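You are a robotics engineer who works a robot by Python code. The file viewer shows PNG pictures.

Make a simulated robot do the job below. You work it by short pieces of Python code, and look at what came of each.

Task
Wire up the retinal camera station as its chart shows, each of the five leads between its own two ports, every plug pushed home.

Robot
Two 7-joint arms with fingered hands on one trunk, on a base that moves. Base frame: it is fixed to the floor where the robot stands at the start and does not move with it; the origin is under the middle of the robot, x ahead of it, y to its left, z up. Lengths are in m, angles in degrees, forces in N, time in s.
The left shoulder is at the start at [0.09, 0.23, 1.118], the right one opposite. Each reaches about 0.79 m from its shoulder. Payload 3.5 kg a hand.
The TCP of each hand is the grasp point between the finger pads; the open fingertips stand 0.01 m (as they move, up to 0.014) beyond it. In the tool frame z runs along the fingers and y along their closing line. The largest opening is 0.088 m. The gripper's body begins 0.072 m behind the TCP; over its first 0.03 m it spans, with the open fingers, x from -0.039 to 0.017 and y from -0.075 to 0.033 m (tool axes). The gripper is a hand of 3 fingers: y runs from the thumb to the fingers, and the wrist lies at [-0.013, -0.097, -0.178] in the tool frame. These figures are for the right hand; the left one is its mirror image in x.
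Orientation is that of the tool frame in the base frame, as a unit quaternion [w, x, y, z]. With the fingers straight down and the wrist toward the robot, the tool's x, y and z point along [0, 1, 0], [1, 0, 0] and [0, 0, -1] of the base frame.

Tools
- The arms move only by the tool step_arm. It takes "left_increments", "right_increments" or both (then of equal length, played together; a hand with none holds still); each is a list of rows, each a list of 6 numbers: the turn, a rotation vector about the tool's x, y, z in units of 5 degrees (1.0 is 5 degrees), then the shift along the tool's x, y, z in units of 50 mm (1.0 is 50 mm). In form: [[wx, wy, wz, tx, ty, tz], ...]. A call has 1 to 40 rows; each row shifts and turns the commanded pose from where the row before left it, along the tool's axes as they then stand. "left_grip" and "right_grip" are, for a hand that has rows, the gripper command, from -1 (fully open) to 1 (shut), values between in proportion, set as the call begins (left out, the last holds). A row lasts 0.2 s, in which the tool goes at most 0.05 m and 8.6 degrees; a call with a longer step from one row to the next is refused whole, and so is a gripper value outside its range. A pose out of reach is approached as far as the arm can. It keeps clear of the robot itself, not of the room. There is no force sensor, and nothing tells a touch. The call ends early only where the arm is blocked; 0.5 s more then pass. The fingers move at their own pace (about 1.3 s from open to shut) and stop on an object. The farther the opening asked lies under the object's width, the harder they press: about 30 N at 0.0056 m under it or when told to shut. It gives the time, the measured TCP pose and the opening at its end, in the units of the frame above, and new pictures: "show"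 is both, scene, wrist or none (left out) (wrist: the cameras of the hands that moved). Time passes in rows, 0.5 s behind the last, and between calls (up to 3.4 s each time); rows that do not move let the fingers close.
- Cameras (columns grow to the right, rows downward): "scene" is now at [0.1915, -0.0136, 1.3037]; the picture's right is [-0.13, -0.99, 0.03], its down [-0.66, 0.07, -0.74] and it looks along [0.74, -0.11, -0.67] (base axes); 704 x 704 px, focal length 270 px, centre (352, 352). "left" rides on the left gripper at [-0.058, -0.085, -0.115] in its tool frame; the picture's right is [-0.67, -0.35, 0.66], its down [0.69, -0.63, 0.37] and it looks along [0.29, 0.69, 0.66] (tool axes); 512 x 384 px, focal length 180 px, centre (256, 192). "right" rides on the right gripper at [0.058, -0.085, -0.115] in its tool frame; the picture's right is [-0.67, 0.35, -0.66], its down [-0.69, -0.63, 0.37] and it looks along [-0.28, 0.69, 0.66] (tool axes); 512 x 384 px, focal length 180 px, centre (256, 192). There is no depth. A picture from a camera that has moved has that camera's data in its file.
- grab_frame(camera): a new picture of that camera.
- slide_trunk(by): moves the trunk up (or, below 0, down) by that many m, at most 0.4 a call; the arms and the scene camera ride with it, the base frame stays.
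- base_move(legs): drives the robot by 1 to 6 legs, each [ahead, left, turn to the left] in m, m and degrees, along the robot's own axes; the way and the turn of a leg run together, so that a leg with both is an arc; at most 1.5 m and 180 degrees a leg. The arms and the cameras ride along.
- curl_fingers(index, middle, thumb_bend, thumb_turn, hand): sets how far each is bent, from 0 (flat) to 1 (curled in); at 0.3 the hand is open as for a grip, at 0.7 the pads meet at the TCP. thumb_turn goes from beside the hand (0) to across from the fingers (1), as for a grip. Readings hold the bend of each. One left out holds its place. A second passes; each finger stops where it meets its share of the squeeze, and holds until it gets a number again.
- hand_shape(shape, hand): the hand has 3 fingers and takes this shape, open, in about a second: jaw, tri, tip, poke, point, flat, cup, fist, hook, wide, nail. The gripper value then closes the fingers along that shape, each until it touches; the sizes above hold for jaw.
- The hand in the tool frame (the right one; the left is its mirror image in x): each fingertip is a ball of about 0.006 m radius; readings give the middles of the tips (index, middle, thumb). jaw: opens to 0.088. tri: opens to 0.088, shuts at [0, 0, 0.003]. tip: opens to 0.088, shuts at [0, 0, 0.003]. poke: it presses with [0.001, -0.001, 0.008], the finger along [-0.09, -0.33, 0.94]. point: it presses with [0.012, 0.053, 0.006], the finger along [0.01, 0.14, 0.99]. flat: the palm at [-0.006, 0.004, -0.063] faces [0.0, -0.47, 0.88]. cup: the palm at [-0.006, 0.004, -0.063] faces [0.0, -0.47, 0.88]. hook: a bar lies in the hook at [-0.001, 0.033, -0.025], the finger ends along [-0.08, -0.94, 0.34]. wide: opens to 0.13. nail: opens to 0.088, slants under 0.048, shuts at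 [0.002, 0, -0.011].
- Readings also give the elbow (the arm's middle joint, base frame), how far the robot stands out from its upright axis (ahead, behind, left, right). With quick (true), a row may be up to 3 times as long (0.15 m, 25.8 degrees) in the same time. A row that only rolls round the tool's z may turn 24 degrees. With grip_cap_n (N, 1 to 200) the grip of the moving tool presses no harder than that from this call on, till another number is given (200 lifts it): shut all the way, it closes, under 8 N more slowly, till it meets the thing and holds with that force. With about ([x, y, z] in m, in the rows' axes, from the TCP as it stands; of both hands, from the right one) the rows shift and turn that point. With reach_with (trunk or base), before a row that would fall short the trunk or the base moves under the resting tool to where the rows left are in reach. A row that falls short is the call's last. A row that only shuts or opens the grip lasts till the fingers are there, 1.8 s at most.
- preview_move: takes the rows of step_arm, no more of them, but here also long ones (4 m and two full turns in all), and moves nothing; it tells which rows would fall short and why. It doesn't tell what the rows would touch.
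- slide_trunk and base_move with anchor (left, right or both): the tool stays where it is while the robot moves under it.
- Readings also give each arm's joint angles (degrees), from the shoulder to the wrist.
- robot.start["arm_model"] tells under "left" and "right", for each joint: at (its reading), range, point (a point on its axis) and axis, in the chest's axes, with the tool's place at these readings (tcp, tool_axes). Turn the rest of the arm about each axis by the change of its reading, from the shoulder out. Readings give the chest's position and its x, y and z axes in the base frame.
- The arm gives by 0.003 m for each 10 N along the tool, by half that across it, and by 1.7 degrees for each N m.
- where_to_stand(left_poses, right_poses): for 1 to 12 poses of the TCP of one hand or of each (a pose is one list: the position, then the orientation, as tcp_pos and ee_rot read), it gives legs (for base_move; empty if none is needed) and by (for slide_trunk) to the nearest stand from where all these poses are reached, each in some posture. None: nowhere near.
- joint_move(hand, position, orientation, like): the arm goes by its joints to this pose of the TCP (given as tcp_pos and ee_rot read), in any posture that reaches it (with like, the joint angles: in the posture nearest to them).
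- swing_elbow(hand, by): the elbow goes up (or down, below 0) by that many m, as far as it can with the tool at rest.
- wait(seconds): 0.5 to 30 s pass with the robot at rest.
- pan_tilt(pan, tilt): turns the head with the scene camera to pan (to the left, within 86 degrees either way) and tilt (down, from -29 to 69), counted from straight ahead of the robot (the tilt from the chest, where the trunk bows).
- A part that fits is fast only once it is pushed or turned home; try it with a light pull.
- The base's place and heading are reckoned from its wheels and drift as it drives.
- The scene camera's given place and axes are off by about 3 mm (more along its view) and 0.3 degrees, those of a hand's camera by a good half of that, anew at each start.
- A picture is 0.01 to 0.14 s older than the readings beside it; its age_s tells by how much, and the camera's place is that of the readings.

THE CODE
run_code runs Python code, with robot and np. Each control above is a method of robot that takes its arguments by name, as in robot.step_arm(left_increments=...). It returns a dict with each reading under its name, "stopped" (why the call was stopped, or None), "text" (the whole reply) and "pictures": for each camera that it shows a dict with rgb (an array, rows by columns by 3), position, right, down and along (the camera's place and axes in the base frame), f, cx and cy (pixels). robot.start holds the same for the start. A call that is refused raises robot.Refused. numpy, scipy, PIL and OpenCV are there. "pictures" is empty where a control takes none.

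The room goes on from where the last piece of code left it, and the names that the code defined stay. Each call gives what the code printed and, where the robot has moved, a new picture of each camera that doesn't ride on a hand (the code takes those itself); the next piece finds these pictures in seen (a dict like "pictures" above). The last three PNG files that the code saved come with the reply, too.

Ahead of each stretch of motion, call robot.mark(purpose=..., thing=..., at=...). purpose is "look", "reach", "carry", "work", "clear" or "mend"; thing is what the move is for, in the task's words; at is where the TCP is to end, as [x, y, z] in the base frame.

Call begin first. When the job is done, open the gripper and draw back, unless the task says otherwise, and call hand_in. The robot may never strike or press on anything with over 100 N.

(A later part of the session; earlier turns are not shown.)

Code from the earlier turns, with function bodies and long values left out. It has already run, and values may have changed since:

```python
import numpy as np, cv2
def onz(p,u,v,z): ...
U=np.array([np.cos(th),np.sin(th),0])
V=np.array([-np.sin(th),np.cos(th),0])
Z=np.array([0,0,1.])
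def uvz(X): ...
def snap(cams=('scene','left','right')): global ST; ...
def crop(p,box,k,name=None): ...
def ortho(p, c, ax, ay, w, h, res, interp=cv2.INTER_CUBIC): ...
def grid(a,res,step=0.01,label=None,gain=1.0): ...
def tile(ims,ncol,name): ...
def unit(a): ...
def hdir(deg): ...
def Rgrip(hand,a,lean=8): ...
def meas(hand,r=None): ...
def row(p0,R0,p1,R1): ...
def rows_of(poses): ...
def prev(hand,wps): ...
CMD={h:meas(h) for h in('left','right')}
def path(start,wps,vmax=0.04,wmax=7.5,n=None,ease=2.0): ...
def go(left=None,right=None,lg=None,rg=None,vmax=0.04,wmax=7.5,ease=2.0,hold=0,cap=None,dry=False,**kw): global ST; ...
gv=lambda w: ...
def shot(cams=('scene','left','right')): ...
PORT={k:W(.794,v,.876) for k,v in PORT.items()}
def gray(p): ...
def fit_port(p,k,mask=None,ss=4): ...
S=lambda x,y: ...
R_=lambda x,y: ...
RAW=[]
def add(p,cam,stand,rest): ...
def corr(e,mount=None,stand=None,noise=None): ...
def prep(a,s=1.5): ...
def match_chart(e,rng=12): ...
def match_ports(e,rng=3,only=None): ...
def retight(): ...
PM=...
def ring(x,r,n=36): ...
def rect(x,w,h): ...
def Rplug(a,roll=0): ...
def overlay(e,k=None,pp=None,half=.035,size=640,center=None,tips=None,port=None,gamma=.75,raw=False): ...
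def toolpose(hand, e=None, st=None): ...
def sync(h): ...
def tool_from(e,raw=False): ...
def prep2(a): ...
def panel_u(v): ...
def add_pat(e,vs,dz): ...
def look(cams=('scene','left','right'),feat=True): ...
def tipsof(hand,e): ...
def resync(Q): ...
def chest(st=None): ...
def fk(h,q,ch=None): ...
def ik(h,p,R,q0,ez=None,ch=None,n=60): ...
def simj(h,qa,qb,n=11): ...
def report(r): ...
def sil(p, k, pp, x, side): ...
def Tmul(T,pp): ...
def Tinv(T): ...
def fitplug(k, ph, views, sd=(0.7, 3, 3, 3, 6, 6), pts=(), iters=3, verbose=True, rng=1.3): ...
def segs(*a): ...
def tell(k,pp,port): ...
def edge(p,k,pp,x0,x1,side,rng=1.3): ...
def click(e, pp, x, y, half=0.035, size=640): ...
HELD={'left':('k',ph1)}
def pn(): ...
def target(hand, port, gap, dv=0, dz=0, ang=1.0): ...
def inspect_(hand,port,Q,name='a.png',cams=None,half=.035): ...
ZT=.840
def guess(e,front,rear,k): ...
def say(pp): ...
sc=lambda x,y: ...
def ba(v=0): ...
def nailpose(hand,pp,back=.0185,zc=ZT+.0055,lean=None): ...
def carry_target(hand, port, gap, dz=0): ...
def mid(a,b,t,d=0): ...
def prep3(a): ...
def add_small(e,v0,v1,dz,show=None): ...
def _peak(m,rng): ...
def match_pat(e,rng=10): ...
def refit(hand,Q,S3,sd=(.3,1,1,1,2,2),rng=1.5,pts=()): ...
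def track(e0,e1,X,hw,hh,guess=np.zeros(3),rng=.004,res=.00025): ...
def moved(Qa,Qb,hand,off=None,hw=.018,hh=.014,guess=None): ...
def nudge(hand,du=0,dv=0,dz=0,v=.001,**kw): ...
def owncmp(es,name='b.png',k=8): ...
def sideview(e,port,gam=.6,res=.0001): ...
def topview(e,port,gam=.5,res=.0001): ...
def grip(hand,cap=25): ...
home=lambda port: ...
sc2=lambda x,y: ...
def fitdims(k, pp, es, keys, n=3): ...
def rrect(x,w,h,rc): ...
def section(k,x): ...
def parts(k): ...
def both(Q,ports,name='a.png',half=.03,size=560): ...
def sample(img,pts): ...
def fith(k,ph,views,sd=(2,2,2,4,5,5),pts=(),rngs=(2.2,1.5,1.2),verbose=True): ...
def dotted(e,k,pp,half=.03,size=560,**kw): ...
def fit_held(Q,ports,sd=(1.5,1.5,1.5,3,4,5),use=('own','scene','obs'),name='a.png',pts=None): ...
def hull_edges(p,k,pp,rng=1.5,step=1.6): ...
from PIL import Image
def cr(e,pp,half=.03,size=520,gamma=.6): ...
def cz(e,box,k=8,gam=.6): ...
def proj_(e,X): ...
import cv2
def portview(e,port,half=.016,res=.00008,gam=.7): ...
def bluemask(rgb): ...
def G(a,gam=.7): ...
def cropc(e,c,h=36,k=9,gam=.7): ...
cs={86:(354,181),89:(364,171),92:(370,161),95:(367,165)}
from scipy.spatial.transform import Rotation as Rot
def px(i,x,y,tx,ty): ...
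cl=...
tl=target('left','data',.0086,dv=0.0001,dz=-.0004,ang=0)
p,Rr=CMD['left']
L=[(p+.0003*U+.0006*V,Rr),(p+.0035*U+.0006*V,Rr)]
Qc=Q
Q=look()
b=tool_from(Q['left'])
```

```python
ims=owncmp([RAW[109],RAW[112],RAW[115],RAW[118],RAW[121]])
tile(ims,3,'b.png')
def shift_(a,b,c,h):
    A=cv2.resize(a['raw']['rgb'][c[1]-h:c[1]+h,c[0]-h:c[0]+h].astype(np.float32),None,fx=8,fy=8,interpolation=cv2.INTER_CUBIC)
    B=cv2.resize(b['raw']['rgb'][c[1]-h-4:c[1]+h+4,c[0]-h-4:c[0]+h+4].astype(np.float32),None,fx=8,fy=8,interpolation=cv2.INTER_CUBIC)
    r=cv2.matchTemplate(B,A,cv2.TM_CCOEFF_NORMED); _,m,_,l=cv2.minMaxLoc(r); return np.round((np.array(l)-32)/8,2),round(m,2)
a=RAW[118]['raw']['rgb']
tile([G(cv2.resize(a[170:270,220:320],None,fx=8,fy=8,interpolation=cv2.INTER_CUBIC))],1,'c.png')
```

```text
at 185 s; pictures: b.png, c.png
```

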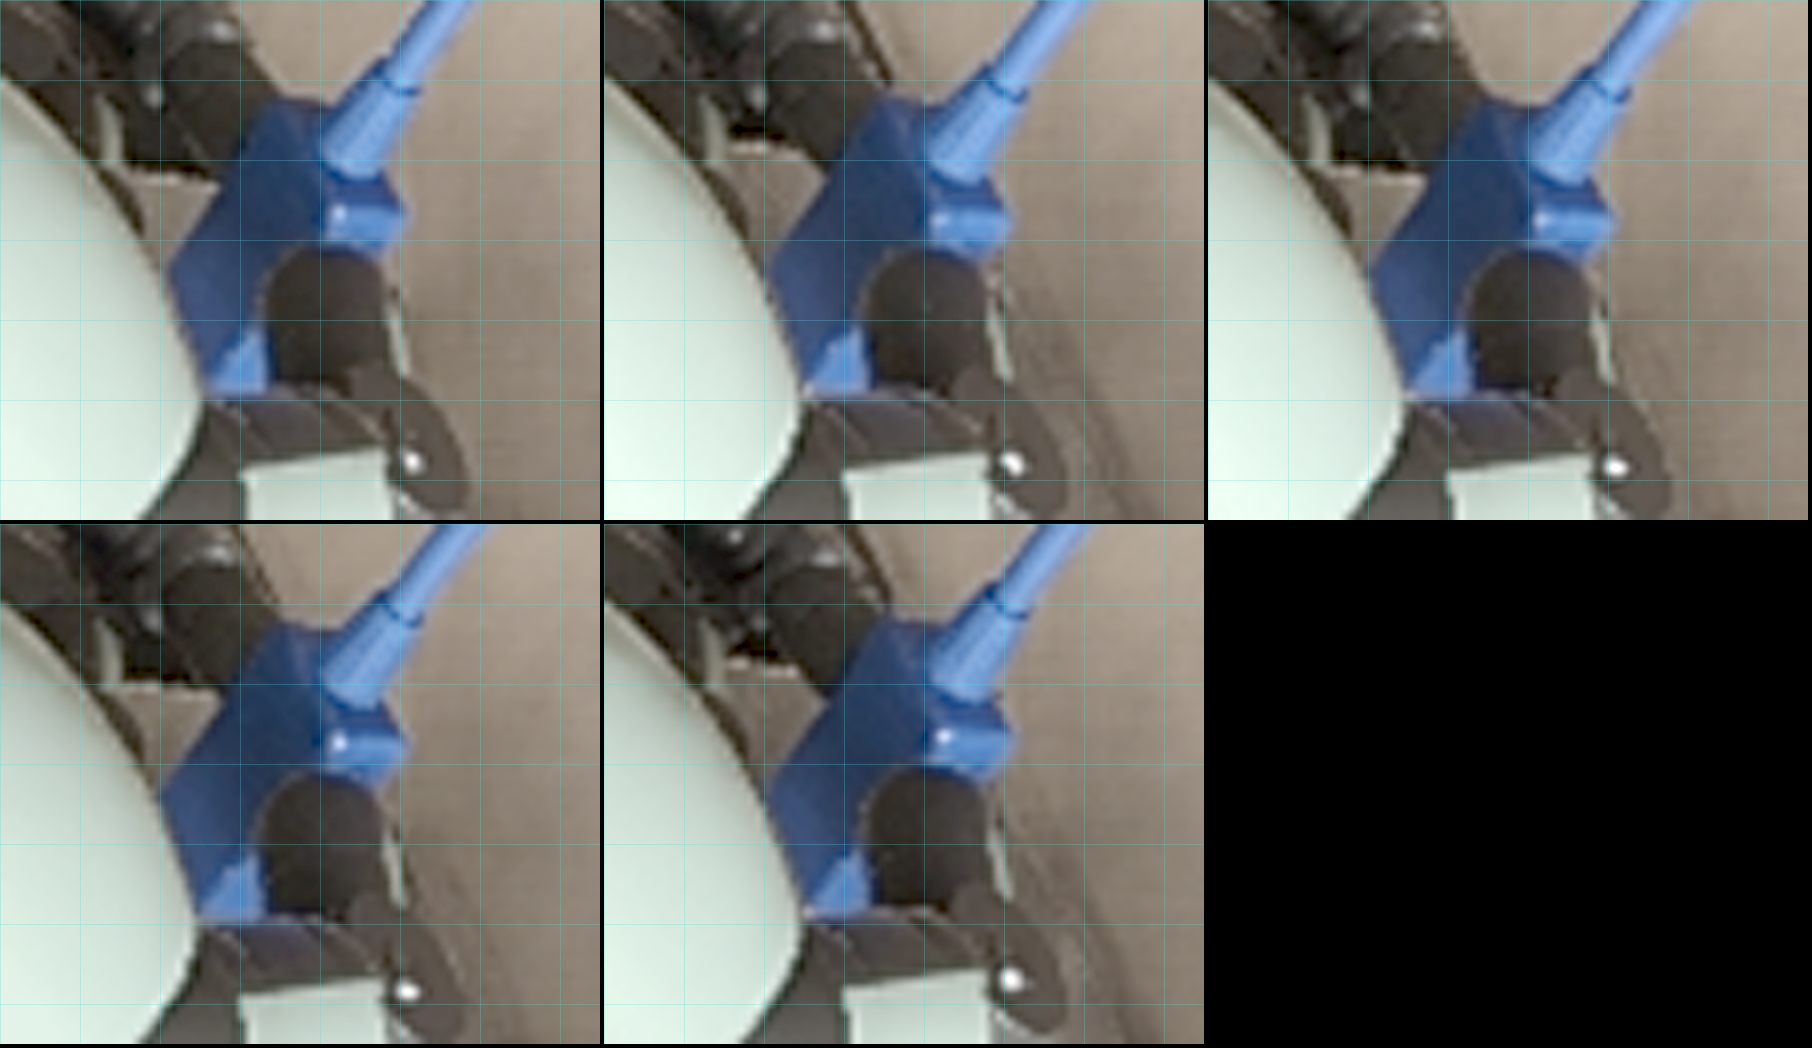

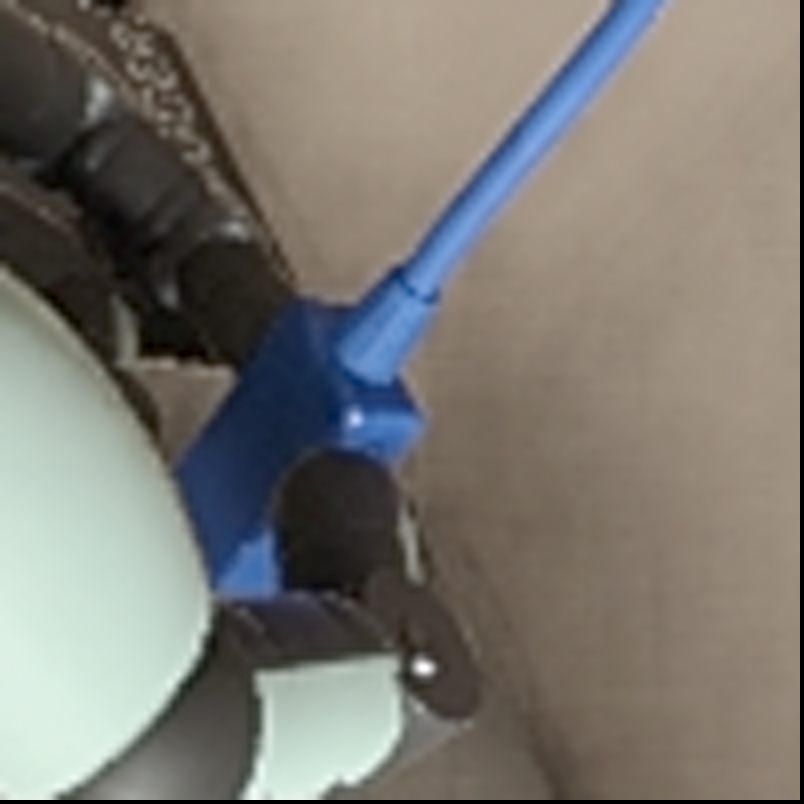

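```python
def topo(e,c,z,half=.024,res=.00007,gam=.8,ax=None):
    X=np.array(onz(corr(e),c[0],c[1],z))
    a=ortho(corr(e),X,-V,-U,2*half,2*half,res,interp=cv2.INTER_LANCZOS4)
    a=np.array(G(a,gam)); H=a.shape[0]
    for i in range(-4,5):
        x=int(round(H/2+i*.005/res))
        if 0<=x<H: a[::6,x]=(0,255,255); a[x,::6]=(0,255,255)
    return Image.fromarray(a)
zt=ZT+.0047+.0022
tile([topo(RAW[102],(322,228),zt),topo(RAW[95],(378,178),zt)],2,'b.png')
for i in range(0,100):
    e=RAW[i]
    if e['cam']=='scene': continue
    m=(bluemask(e['raw']['rgb'])>.35).astype(np.uint8)
    m=cv2.erode(m,np.ones((5,5),np.uint8))
    n,lab,st,cen=cv2.connectedComponentsWithStats(m)
    c=[(int(st[j,4]),np.round(cen[j]).astype(int).tolist()) for j in range(1,n) if st[j,4]>150]
    if c: print(i,e['cam'],np.round(uvz(np.array(e['raw']['position'])),3),c)
```

```text
16 left [ 0.659 -0.062  0.999] [(405, [324, 232])]
18 right [ 0.631 -0.578  0.99 ] [(154, [401, 4]), (334, [66, 187])]
20 right [ 0.622 -0.579  1.042] [(165, [246, 378])]
22 right [ 0.629 -0.578  0.961] [(770, [83, 187])]
24 right [ 0.63  -0.579  0.963] [(738, [82, 183])]
26 left [ 0.659 -0.062  0.999] [(398, [324, 231])]
29 left [ 0.691 -0.066  1.003] [(463, [356, 211])]
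32 left [ 0.699 -0.068  1.001] [(525, [366, 204])]
35 left [ 0.698 -0.068  1.001] [(510, [366, 205])]
38 left [ 0.699 -0.068  1.002] [(520, [366, 205])]
41 left [ 0.699 -0.068  1.002] [(521, [366, 205])]
42 right [ 0.595 -0.557  0.932] [(151, [473, 145]), (429, [193, 260])]
44 left [ 0.699 -0.068  1.002] [(518, [366, 204])]
45 right [ 0.596 -0.557  0.931] [(180, [472, 141]), (414, [193, 262])]
46 right [ 0.597 -0.558  0.932] [(412, [192, 265])]
48 left [ 0.699 -0.068  1.002] [(523, [366, 205])]
51 left [ 0.699 -0.068  1.001] [(519, [366, 204])]
52 right [ 0.66  -0.5    0.972] [(237, [36, 250])]
54 left [ 0.699 -0.068  1.001] [(521, [366, 204])]
55 right [ 0.679 -0.497  0.978] [(191, [33, 223])]
57 left [ 0.699 -0.068  1.001] [(516, [366, 204])]
58 right [ 0.688 -0.496  0.978] [(177, [29, 207])]
60 left [ 0.699 -0.068  1.002] [(517, [366, 204])]
61 right [ 0.69  -0.498  0.977] [(178, [31, 201])]
63 left [ 0.698 -0.068  1.002] [(509, [365, 204])]
64 right [ 0.691 -0.496  0.977] [(169, [30, 198])]
66 left [ 0.698 -0.069  1.002] [(519, [365, 205])]
67 right [ 0.692 -0.496  0.98 ] [(164, [28, 197])]
69 left [ 0.698 -0.069  1.002] [(511, [365, 205])]
70 right [ 0.697 -0.499  0.978] [(163, [28, 187])]
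72 left [ 0.699 -0.068  1.003] [(508, [365, 205])]
73 right [ 0.698 -0.498  0.978] [(176, [33, 182])]
75 left [ 0.699 -0.067  1.002] [(512, [366, 204])]
76 right [ 0.695 -0.496  0.978] [(166, [29, 190])]
78 left [ 0.66  -0.068  0.956] [(916, [346, 178])]
80 left [ 0.658 -0.068  0.928] [(1135, [317, 170])]
81 left [ 0.658 -0.068  0.926] [(1094, [315, 169])]
83 left [ 0.654 -0.066  0.959] [(813, [342, 192])]
86 left [ 0.671 -0.065  0.962] [(859, [354, 181])]
89 left [ 0.678 -0.068  0.96 ] [(974, [364, 171])]
92 left [ 0.685 -0.066  0.96 ] [(1016, [370, 161])]
95 left [ 0.682 -0.067  0.962] [(965, [367, 165])]
99 right [ 0.577 -0.684  0.961] [(350, [224, 226])]
at 185 s; pictures: b.png
```

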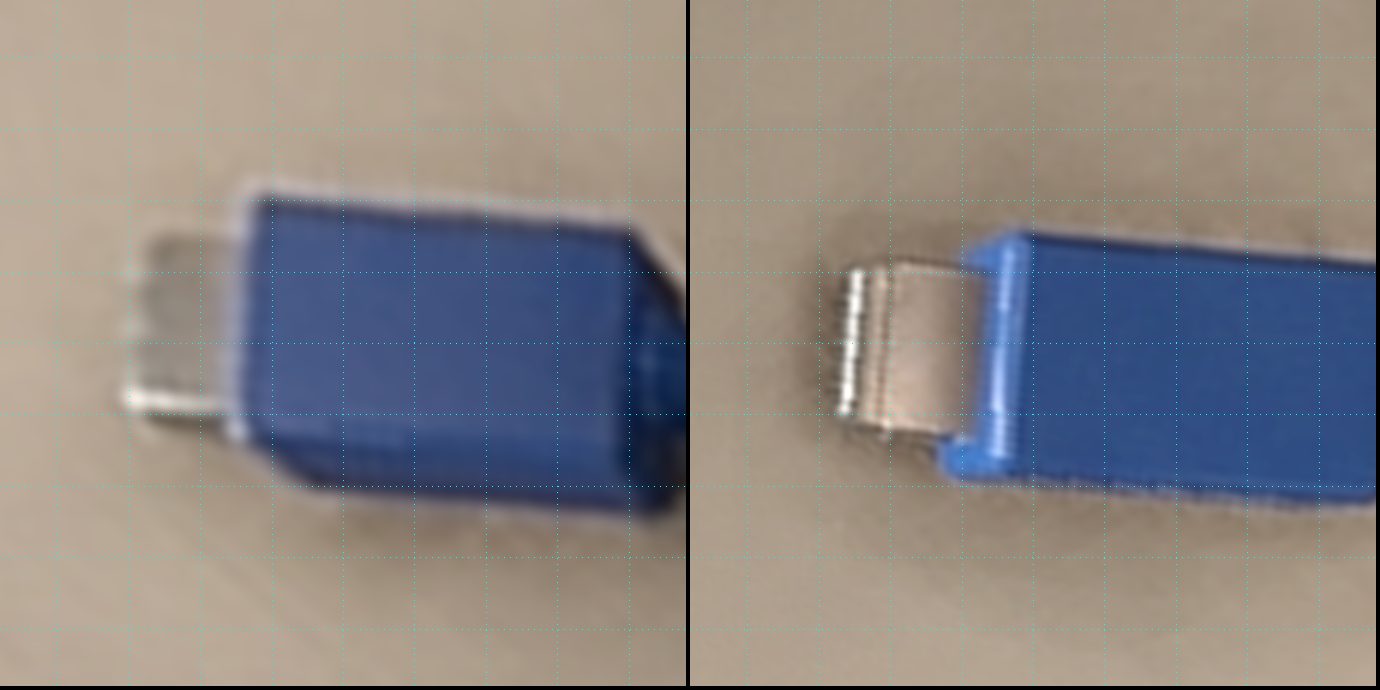

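```python
PM['b']['pl']=.0094
robot.mark(purpose="work",thing="blue plug into CAMERA DATA",at=[float(x) for x in CMD['left'][0]+.002*U])
nudge('left',.002,v=.001)
Qc=Q
Q=look(); ba(3); fit_held(Q,{'left':'data'}); 
b=tool_from(Q['left']); print('cmd-now',np.round((uvz(CMD['left'][0])-uvz(b[0]))*1000,2))
moved(Qc,Q,'left',off=[0,-.01,-.10],hw=.035,hh=.03)
tile([sideview(Qc['right'],'data'),topview(Qc['scene'],'data'),sideview(Q['right'],'data'),topview(Q['scene'],'data')],2,'c.png')
tile(owncmp([RAW[118],RAW[121],Q['left']]),3,'b.png')
```

```text
left uvz [ 0.7702 -0.2254  0.8735] err [-1.4 -1.1  1.1] rot [-0.1 -0.2  0. ] w 0.0114 q [ 85  68 -78  88 138 -55 -58]
right uvz [ 0.7654 -0.5968  0.8742] err [-1.5  1.5  0.7] rot [ 0.1 -0.2 -0.2] w 0.0119 q [ 84  68 -75  96 118 -52 -38]
t 185.8 stopped None
123 scene 48 0 ['lampin(0.2,0.0)', 'trigout(0.0,0.0)', 'printer(0.2,0.1)']
124 left 8 4 []
125 right 5 2 ['trigout(2.8,0.3)', 'video(1.1,0.1)']
123 s57 scene 51 rms 0.02 [-0.   0.  -0.  -0.1  0.  -0.1]
124 s57 left 12 rms 0.02 [-0.   0.6  0.1 -1.3  0.5  0.5]
125 s57 right 9 rms 0.03 [ 0.7 -0.9 -0.5 -0.5  0.3 -0. ]
change [-0.79  0.59  0.03 -0.1   0.35  1.62] +- [0.27 0.32 0.35 1.15 0.7  0.67] tip sd [0.4  0.43] n [45, 20, 0] med [0.41, 0.42, 0]
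left tip-port mm [3.08 1.25 1.14] yaw 2.0 pitch 1.8 roll -0.2
cmd-now [ 1.59  0.79 -0.58]
right ncc 0.944 [0.98 0.04]
scene ncc 0.968 [ 1.   -0.36]
hand moved [ 0.95 -0.56 -0.  ] by own camera [ 1.25 -0.42  0.27]
at 186 s; pictures: scene, a.png, c.png, b.png
```

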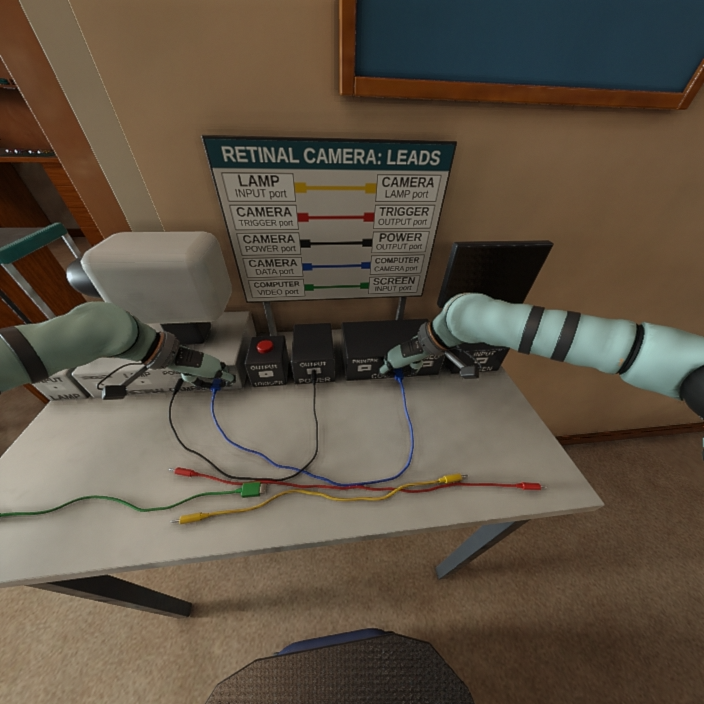

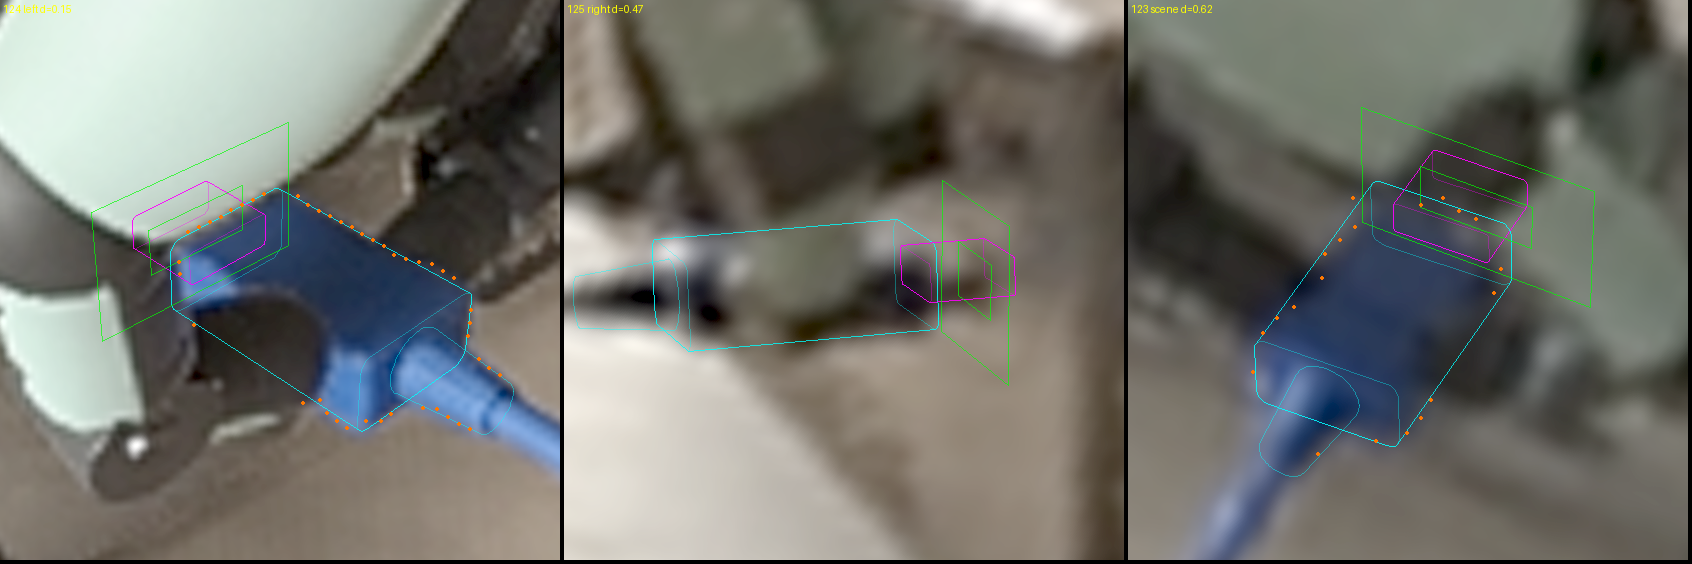

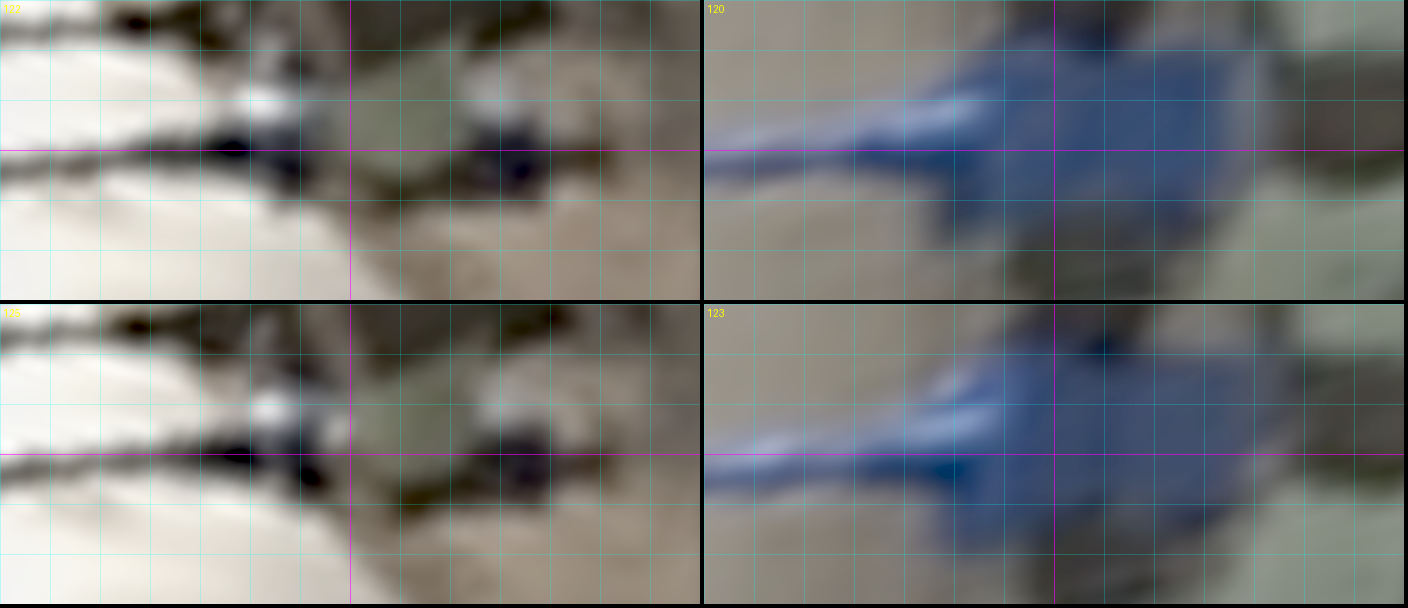

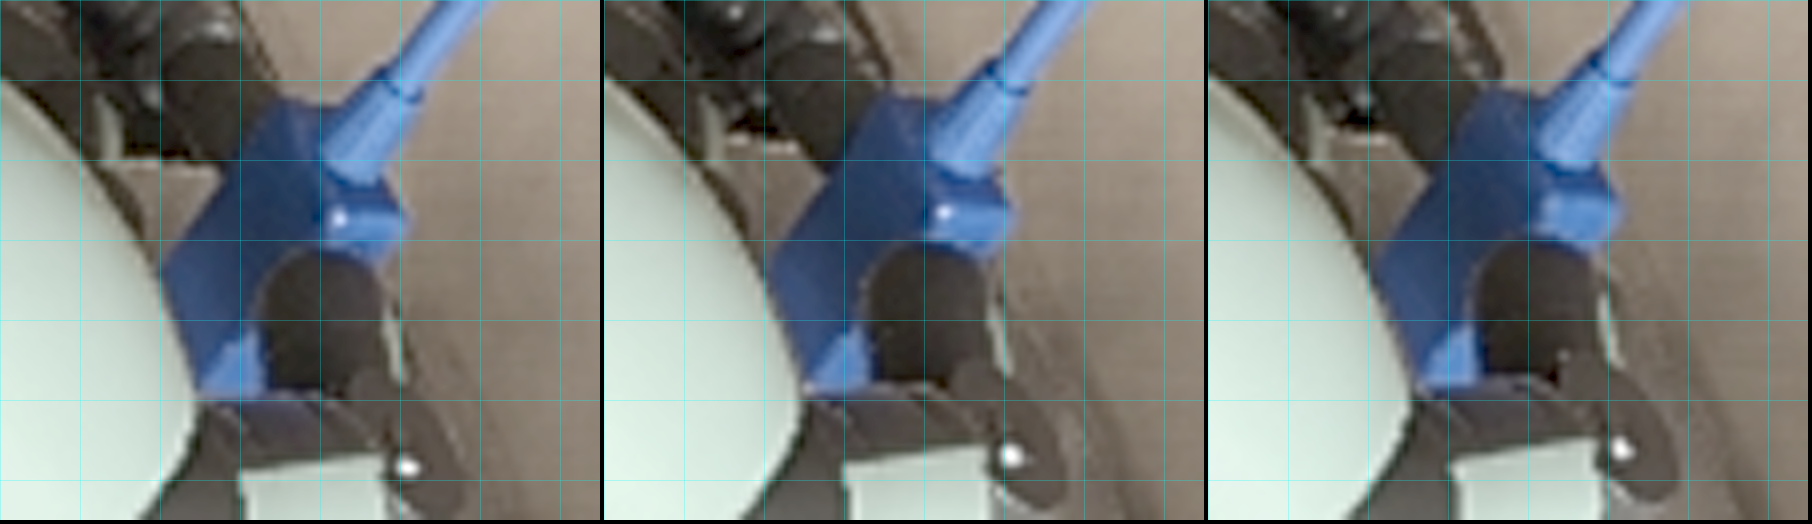

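```python
robot.mark(purpose="work",thing="blue plug into CAMERA DATA",at=[float(x) for x in CMD['left'][0]+.003*U])
nudge('left',.003,v=.0012)
Qc=Q
Q=look(); ba(3); fit_held(Q,{'left':'data'}); 
b=tool_from(Q['left']); print('cmd-now',np.round((uvz(CMD['left'][0])-uvz(b[0]))*1000,2))
moved(Qc,Q,'left',off=[0,-.01,-.10],hw=.035,hh=.03)
tile([sideview(Qc['right'],'data'),topview(Qc['scene'],'data'),sideview(Q['right'],'data'),topview(Q['scene'],'data')],2,'c.png')
tile(owncmp([RAW[118],Qc['left'],Q['left']]),3,'b.png')
```

```text
left uvz [ 0.7724 -0.2252  0.8729] err [-2.3 -0.9  0.5] rot [-0.1 -0.1  0. ] w 0.0114 q [ 85  68 -78  87 138 -55 -58]
right uvz [ 0.7663 -0.5984  0.8758] err [-0.6 -0.   2.3] rot [ 0.1 -0.2 -0.2] w 0.0119 q [ 84  68 -75  96 118 -52 -38]
t 186.5 stopped None
126 scene 48 0 ['lampin(0.1,-0.1)', 'trigout(0.1,-0.1)', 'printer(0.2,0.0)']
127 left 4 4 []
128 right 5 2 ['trigout(-1.3,-0.4)', 'video(0.3,-0.3)']
126 s58 scene 51 rms 0.04 [ 0.1 -0.   0.   0.   0.1  0. ]
127 s58 left 8 rms 0.02 [ 1.   0.2 -0.8 -0.3  0.7  2.4]
128 s58 right 9 rms 0.04 [-0.7 -0.4  0.6  0.3 -2.   0. ]
change [-0.37 -0.41  0.13 -0.48 -0.66 -0.86] +- [0.28 0.36 0.36 1.35 0.82 0.77] tip sd [0.45 0.46] n [49, 20, 0] med [0.55, 0.56, 0]
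left tip-port mm [4.34 0.95 1.24] yaw 1.1 pitch 2.5 roll -0.6
cmd-now [ 3.    0.49 -0.42]
right ncc 0.915 [ 1.32 -0.1 ]
scene ncc 0.979 [ 0.53 -0.56]
hand moved [1.26 0.08 0.  ] by own camera [ 1.63  0.29 -0.19]
at 186 s; pictures: scene, a.png, c.png, b.png
```

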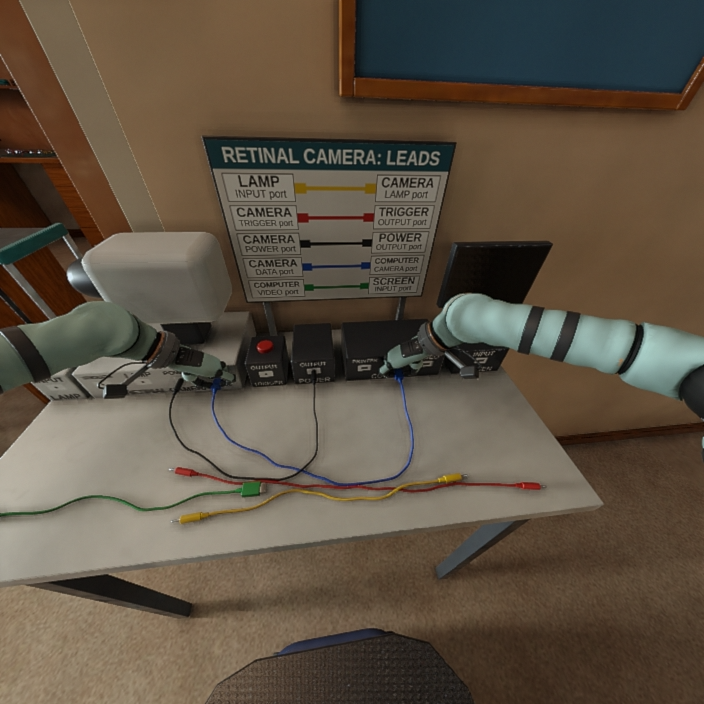

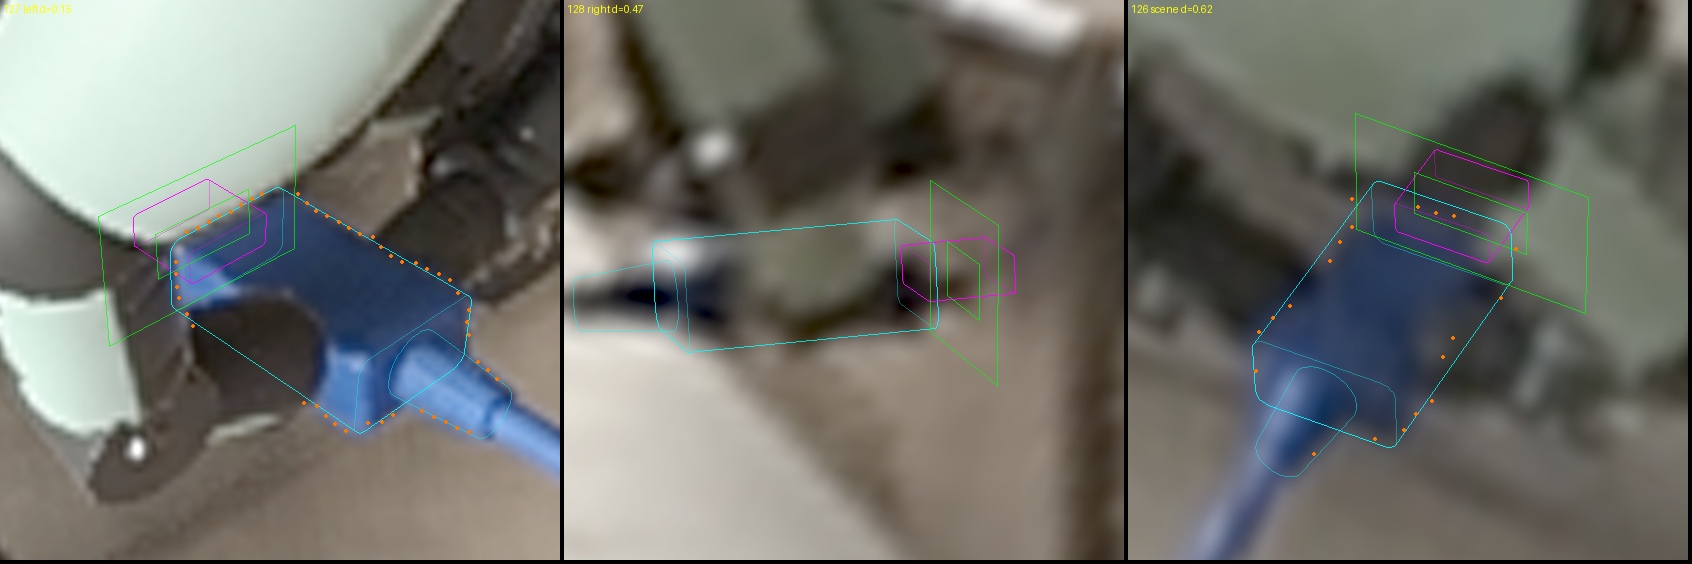

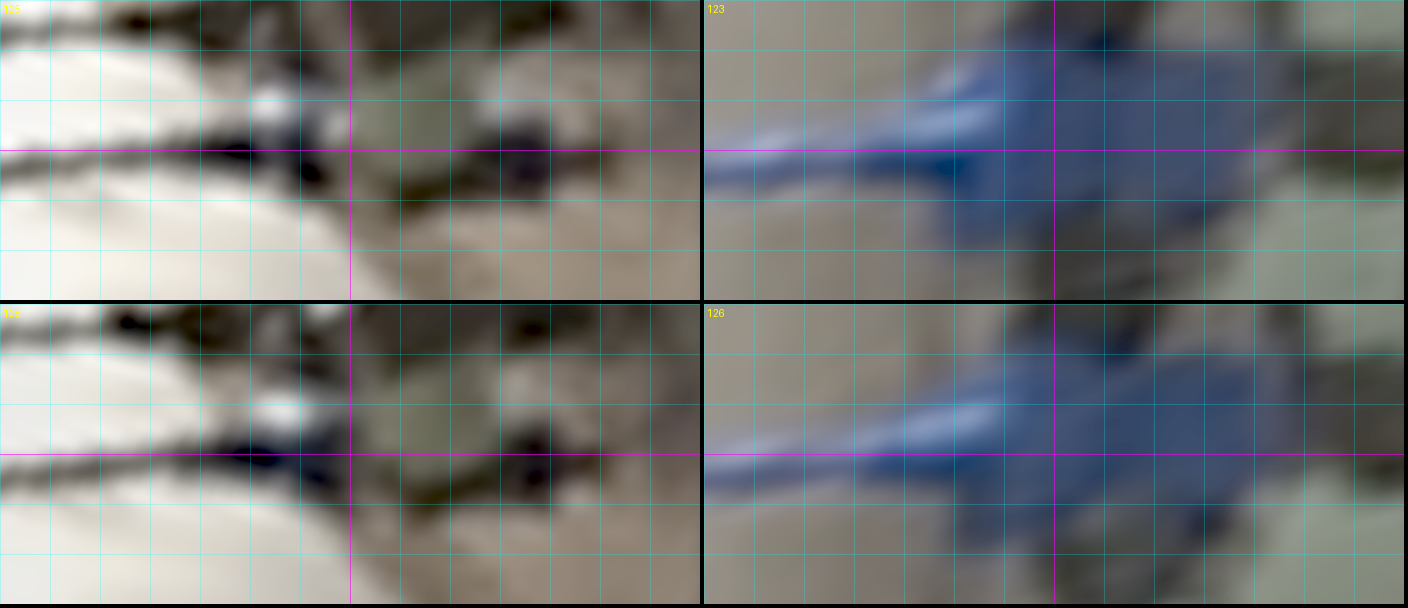

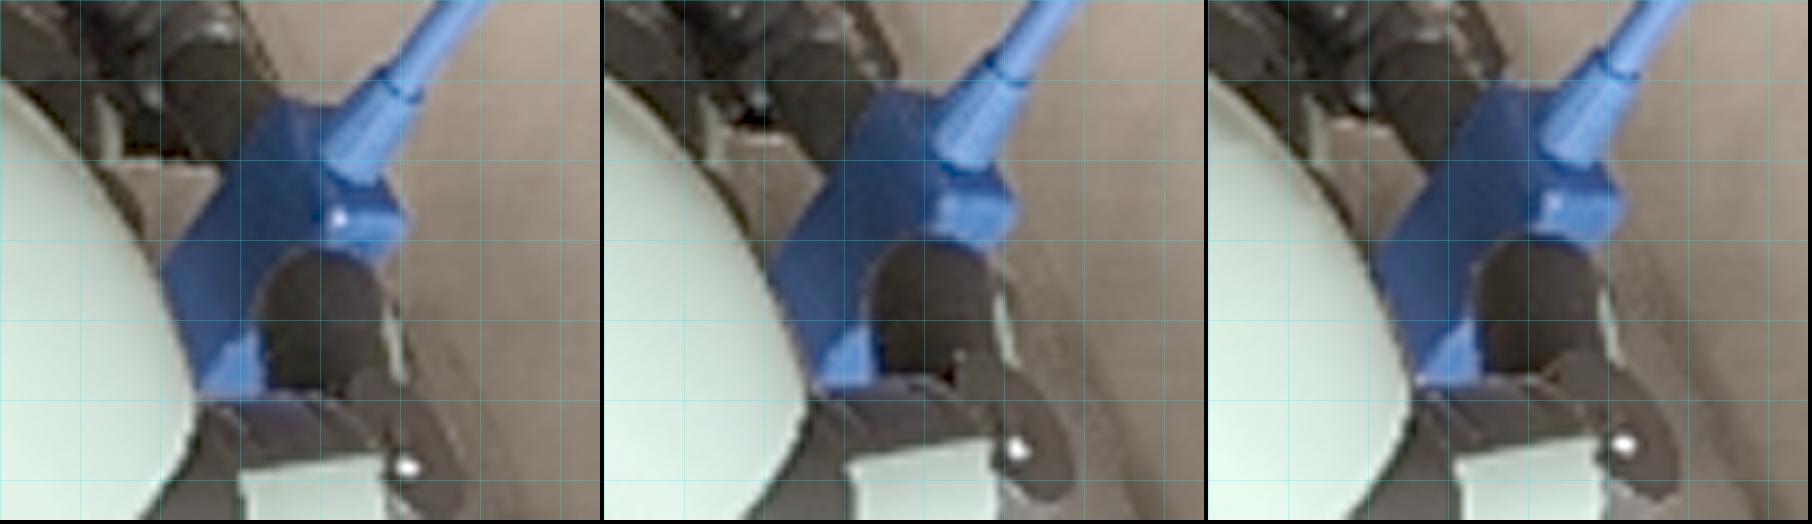

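```python
robot.mark(purpose="work",thing="blue plug into CAMERA DATA",at=[float(x) for x in CMD['left'][0]+.004*U])
nudge('left',.004,v=.0012)
Qc=Q
Q=look(); ba(3); fit_held(Q,{'left':'data'}); 
b=tool_from(Q['left']); print('cmd-now',np.round((uvz(CMD['left'][0])-uvz(b[0]))*1000,2))
moved(Qc,Q,'left',off=[0,-.01,-.10],hw=.035,hh=.03,guess=None)
tile([sideview(Qc['right'],'data'),topview(Qc['scene'],'data'),sideview(Q['right'],'data'),topview(Q['scene'],'data')],2,'c.png')
tile(owncmp([RAW[118],Qc['left'],Q['left']]),3,'b.png')
```

```text
left uvz [ 0.7776 -0.2243  0.8722] err [-1.1  0.  -0.2] rot [-0.1 -0.2 -0.1] w 0.0114 q [ 85  67 -78  85 138 -56 -59]
right uvz [ 0.7665 -0.5985  0.8756] err [-0.4 -0.1  2.1] rot [ 0.1 -0.2 -0.2] w 0.0119 q [ 84  68 -75  96 118 -52 -38]
t 187.7 stopped None
129 scene 48 0 ['lampin(0.2,-0.1)', 'trigout(0.1,-0.1)', 'printer(0.2,0.0)']
130 left 7 6 ['printer(-1.9,1.4)']
131 right 5 2 ['trigout(-1.0,-0.2)', 'video(0.4,-0.3)']
129 s59 scene 51 rms 0.04 [ 0.1 -0.  -0.   0.1  0.1 -0. ]
130 s59 left 14 rms 0.04 [-0.1 -0.4 -1.3  1.1  0.1  1.3]
131 s59 right 9 rms 0.03 [-0.6 -0.4  0.4  0.1 -1.7 -0.2]
change [-0.96  0.16  0.42 -1.78 -0.68  0.51] +- [0.27 0.36 0.36 1.32 0.75 0.74] tip sd [0.46 0.46] n [48, 23, 0] med [0.52, 0.32, 0]
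left tip-port mm [8.44 0.89 1.46] yaw 1.6 pitch 3.2 roll -2.4
cmd-now [ 1.92  0.77 -0.15]
right ncc 0.865 [4.14 0.62]
scene ncc 0.954 [ 2.69 -1.96]
hand moved [ 4.31 -0.38 -0.46] by own camera [ 5.09 -0.29 -0.32]
at 188 s; pictures: scene, a.png, c.png, b.png
```

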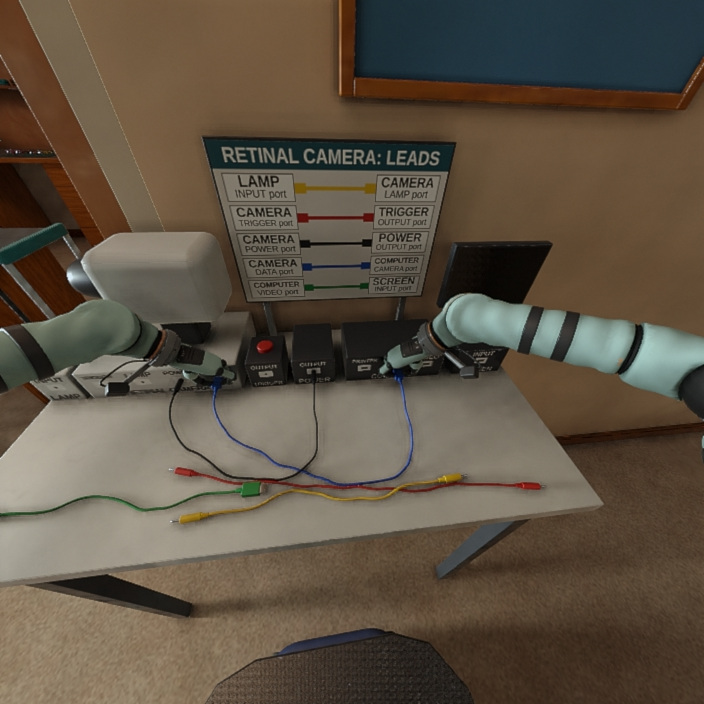

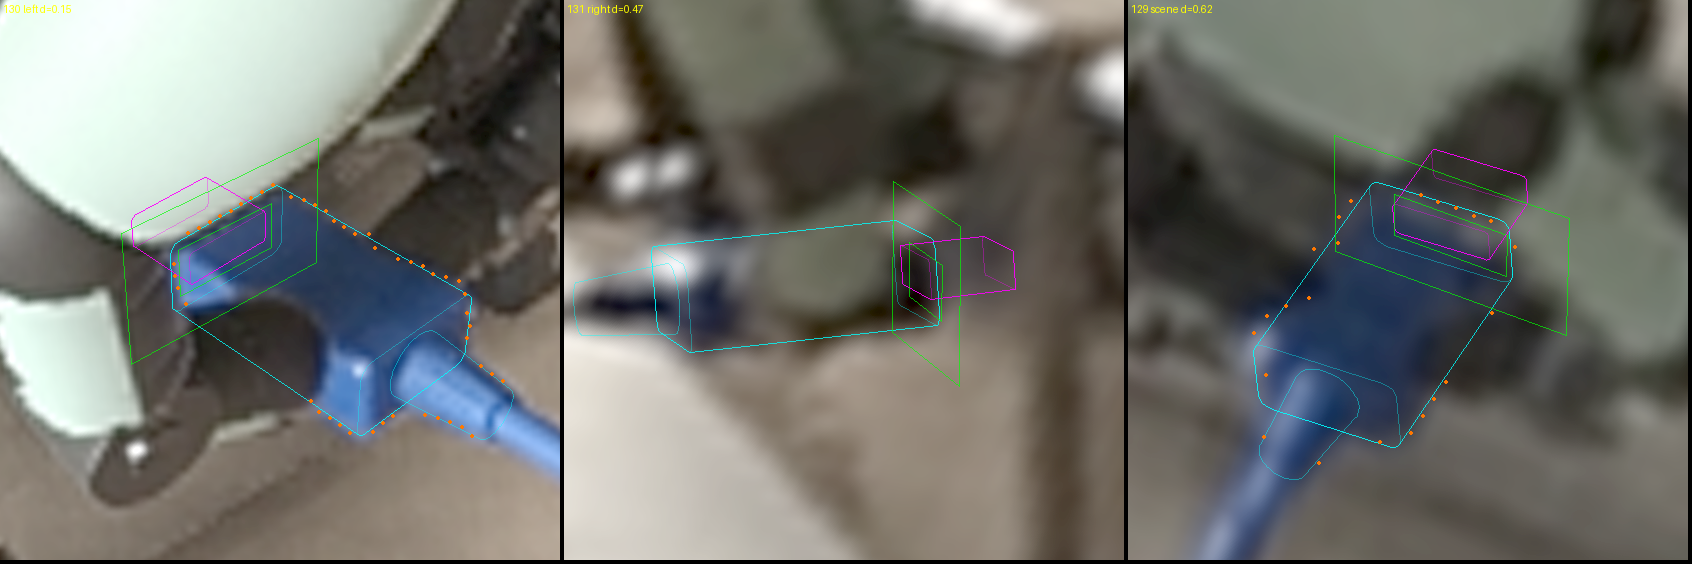

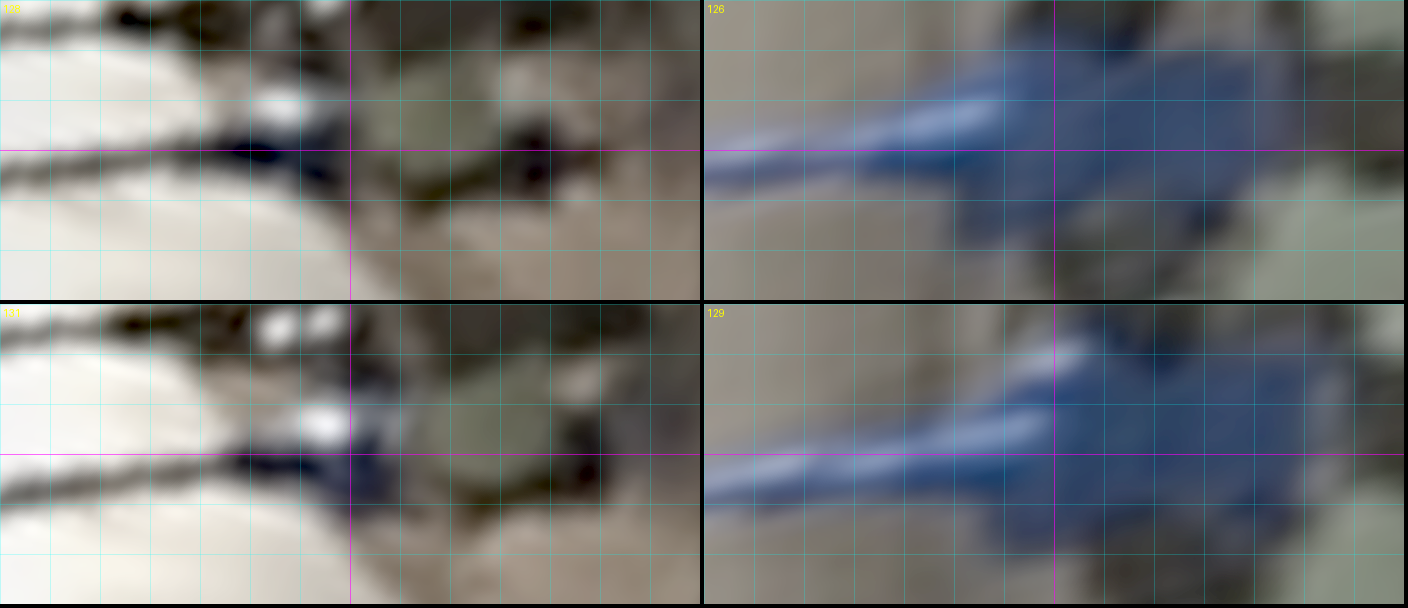

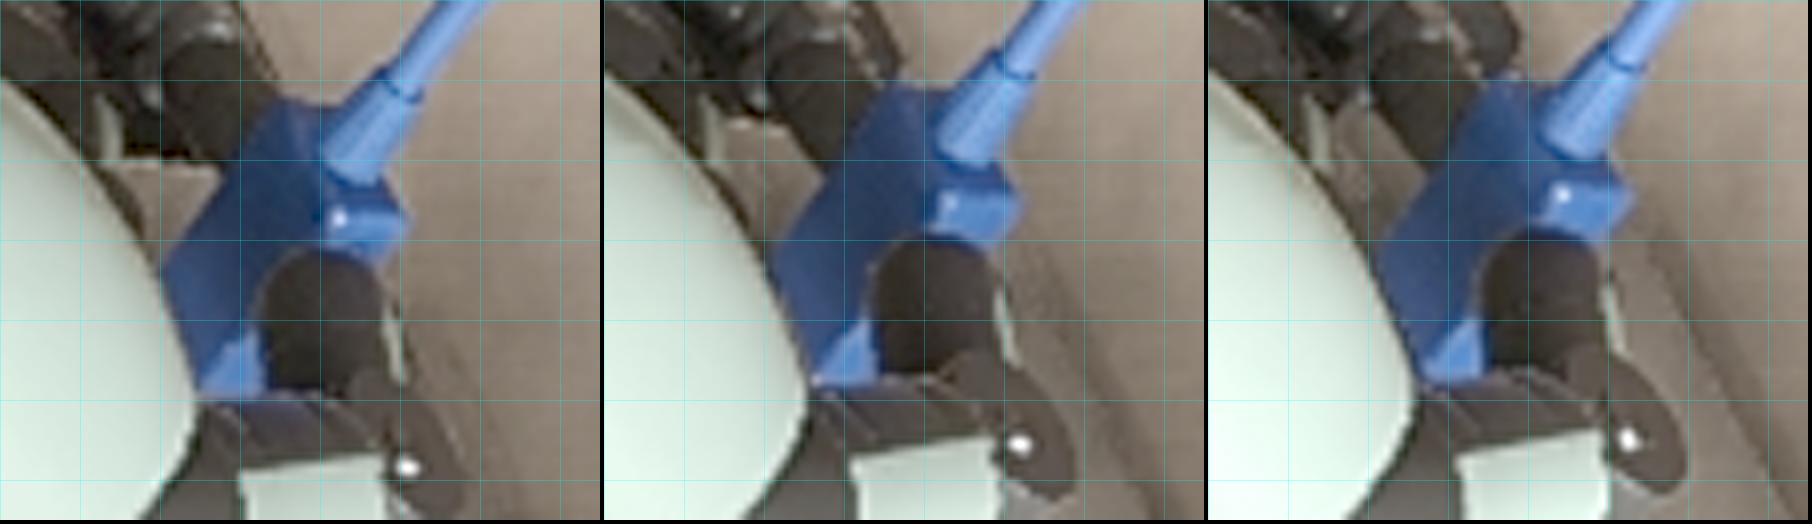

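```python
def wpose(port,gap,dv,dz,yaw,pitch,roll,pl):
    Rw=Rot.from_rotvec(Z*np.radians(yaw)).as_matrix()@home(port)[1]@Rot.from_euler('yx',[-pitch,roll],degrees=True).as_matrix()
    tip=PORT[port]+(pl-gap)*U+dv*V+dz*Z
    return (tip-pl*Rw[:,0],Rw)
w110=wpose('cam',.01306,-.00035,.00094,-1.1,-.1,-.1,.009)
ph110=Tmul(Tinv(tool_from(RAW[110])),w110)
def views(ids,cams=(0,2)):
    out=[]
    for i in ids:
        T=tool_from(RAW[i+2])
        for c in cams: out.append((RAW[i+c],T))
    return out
r=fith('b',ph110,views([114,117,120,123,126,129]),sd=(1,1,1,2,2,3)); print(type(r),len(r))
phR=r if isinstance(r[1],np.ndarray) and np.shape(r[1])==(3,3) else r[0]
for i in (116,119,122,125,128,131):
    tell('b',Tmul(tool_from(RAW[i]),phR),'cam')
pw=Tmul(tool_from(RAW[131]),phR)
tile([overlay(RAW[131],'b',pw,half=.03,size=560,port='cam'),overlay(RAW[130],'b',pw,half=.03,size=560,port='cam'),overlay(RAW[129],'b',pw,half=.03,size=560,port='cam')]+[overlay(RAW[i],'b',Tmul(tool_from(RAW[119]),phR),half=.03,size=560,port='cam') for i in (119,118,117)],3,'a.png')
```

```text
change [-1.1  -1.36  2.04 -0.61 -5.7  -4.62] +- [0.16 0.22 0.27 1.02 0.63 0.52] tip sd [0.29 0.37] n [22, 36, 17, 39, 18, 35, 20, 35, 22, 32, 16, 35] med [0.41, 0.78, 0.48, 0.51, 0.41, 0.63, 0.48, 0.61, 0.48, 0.57, 0.55, 0.64]
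<class 'tuple'> 2
tip-port mm [-0.43 -2.45  2.17] yaw -5.8 pitch 5.8 roll -0.5
tip-port mm [-0.68 -2.7   1.84] yaw -5.8 pitch 5.7 roll -0.5
tip-port mm [-0.74 -2.53  2.39] yaw -5.8 pitch 5.7 roll -0.5
tip-port mm [-1.02 -2.54  2.66] yaw -5.8 pitch 5.8 roll -0.5
tip-port mm [-1.35 -2.65  2.75] yaw -5.7 pitch 5.8 roll -0.4
tip-port mm [-1.   -2.82  2.37] yaw -5.8 pitch 5.7 roll -0.4
at 188 s; pictures: a.png
```

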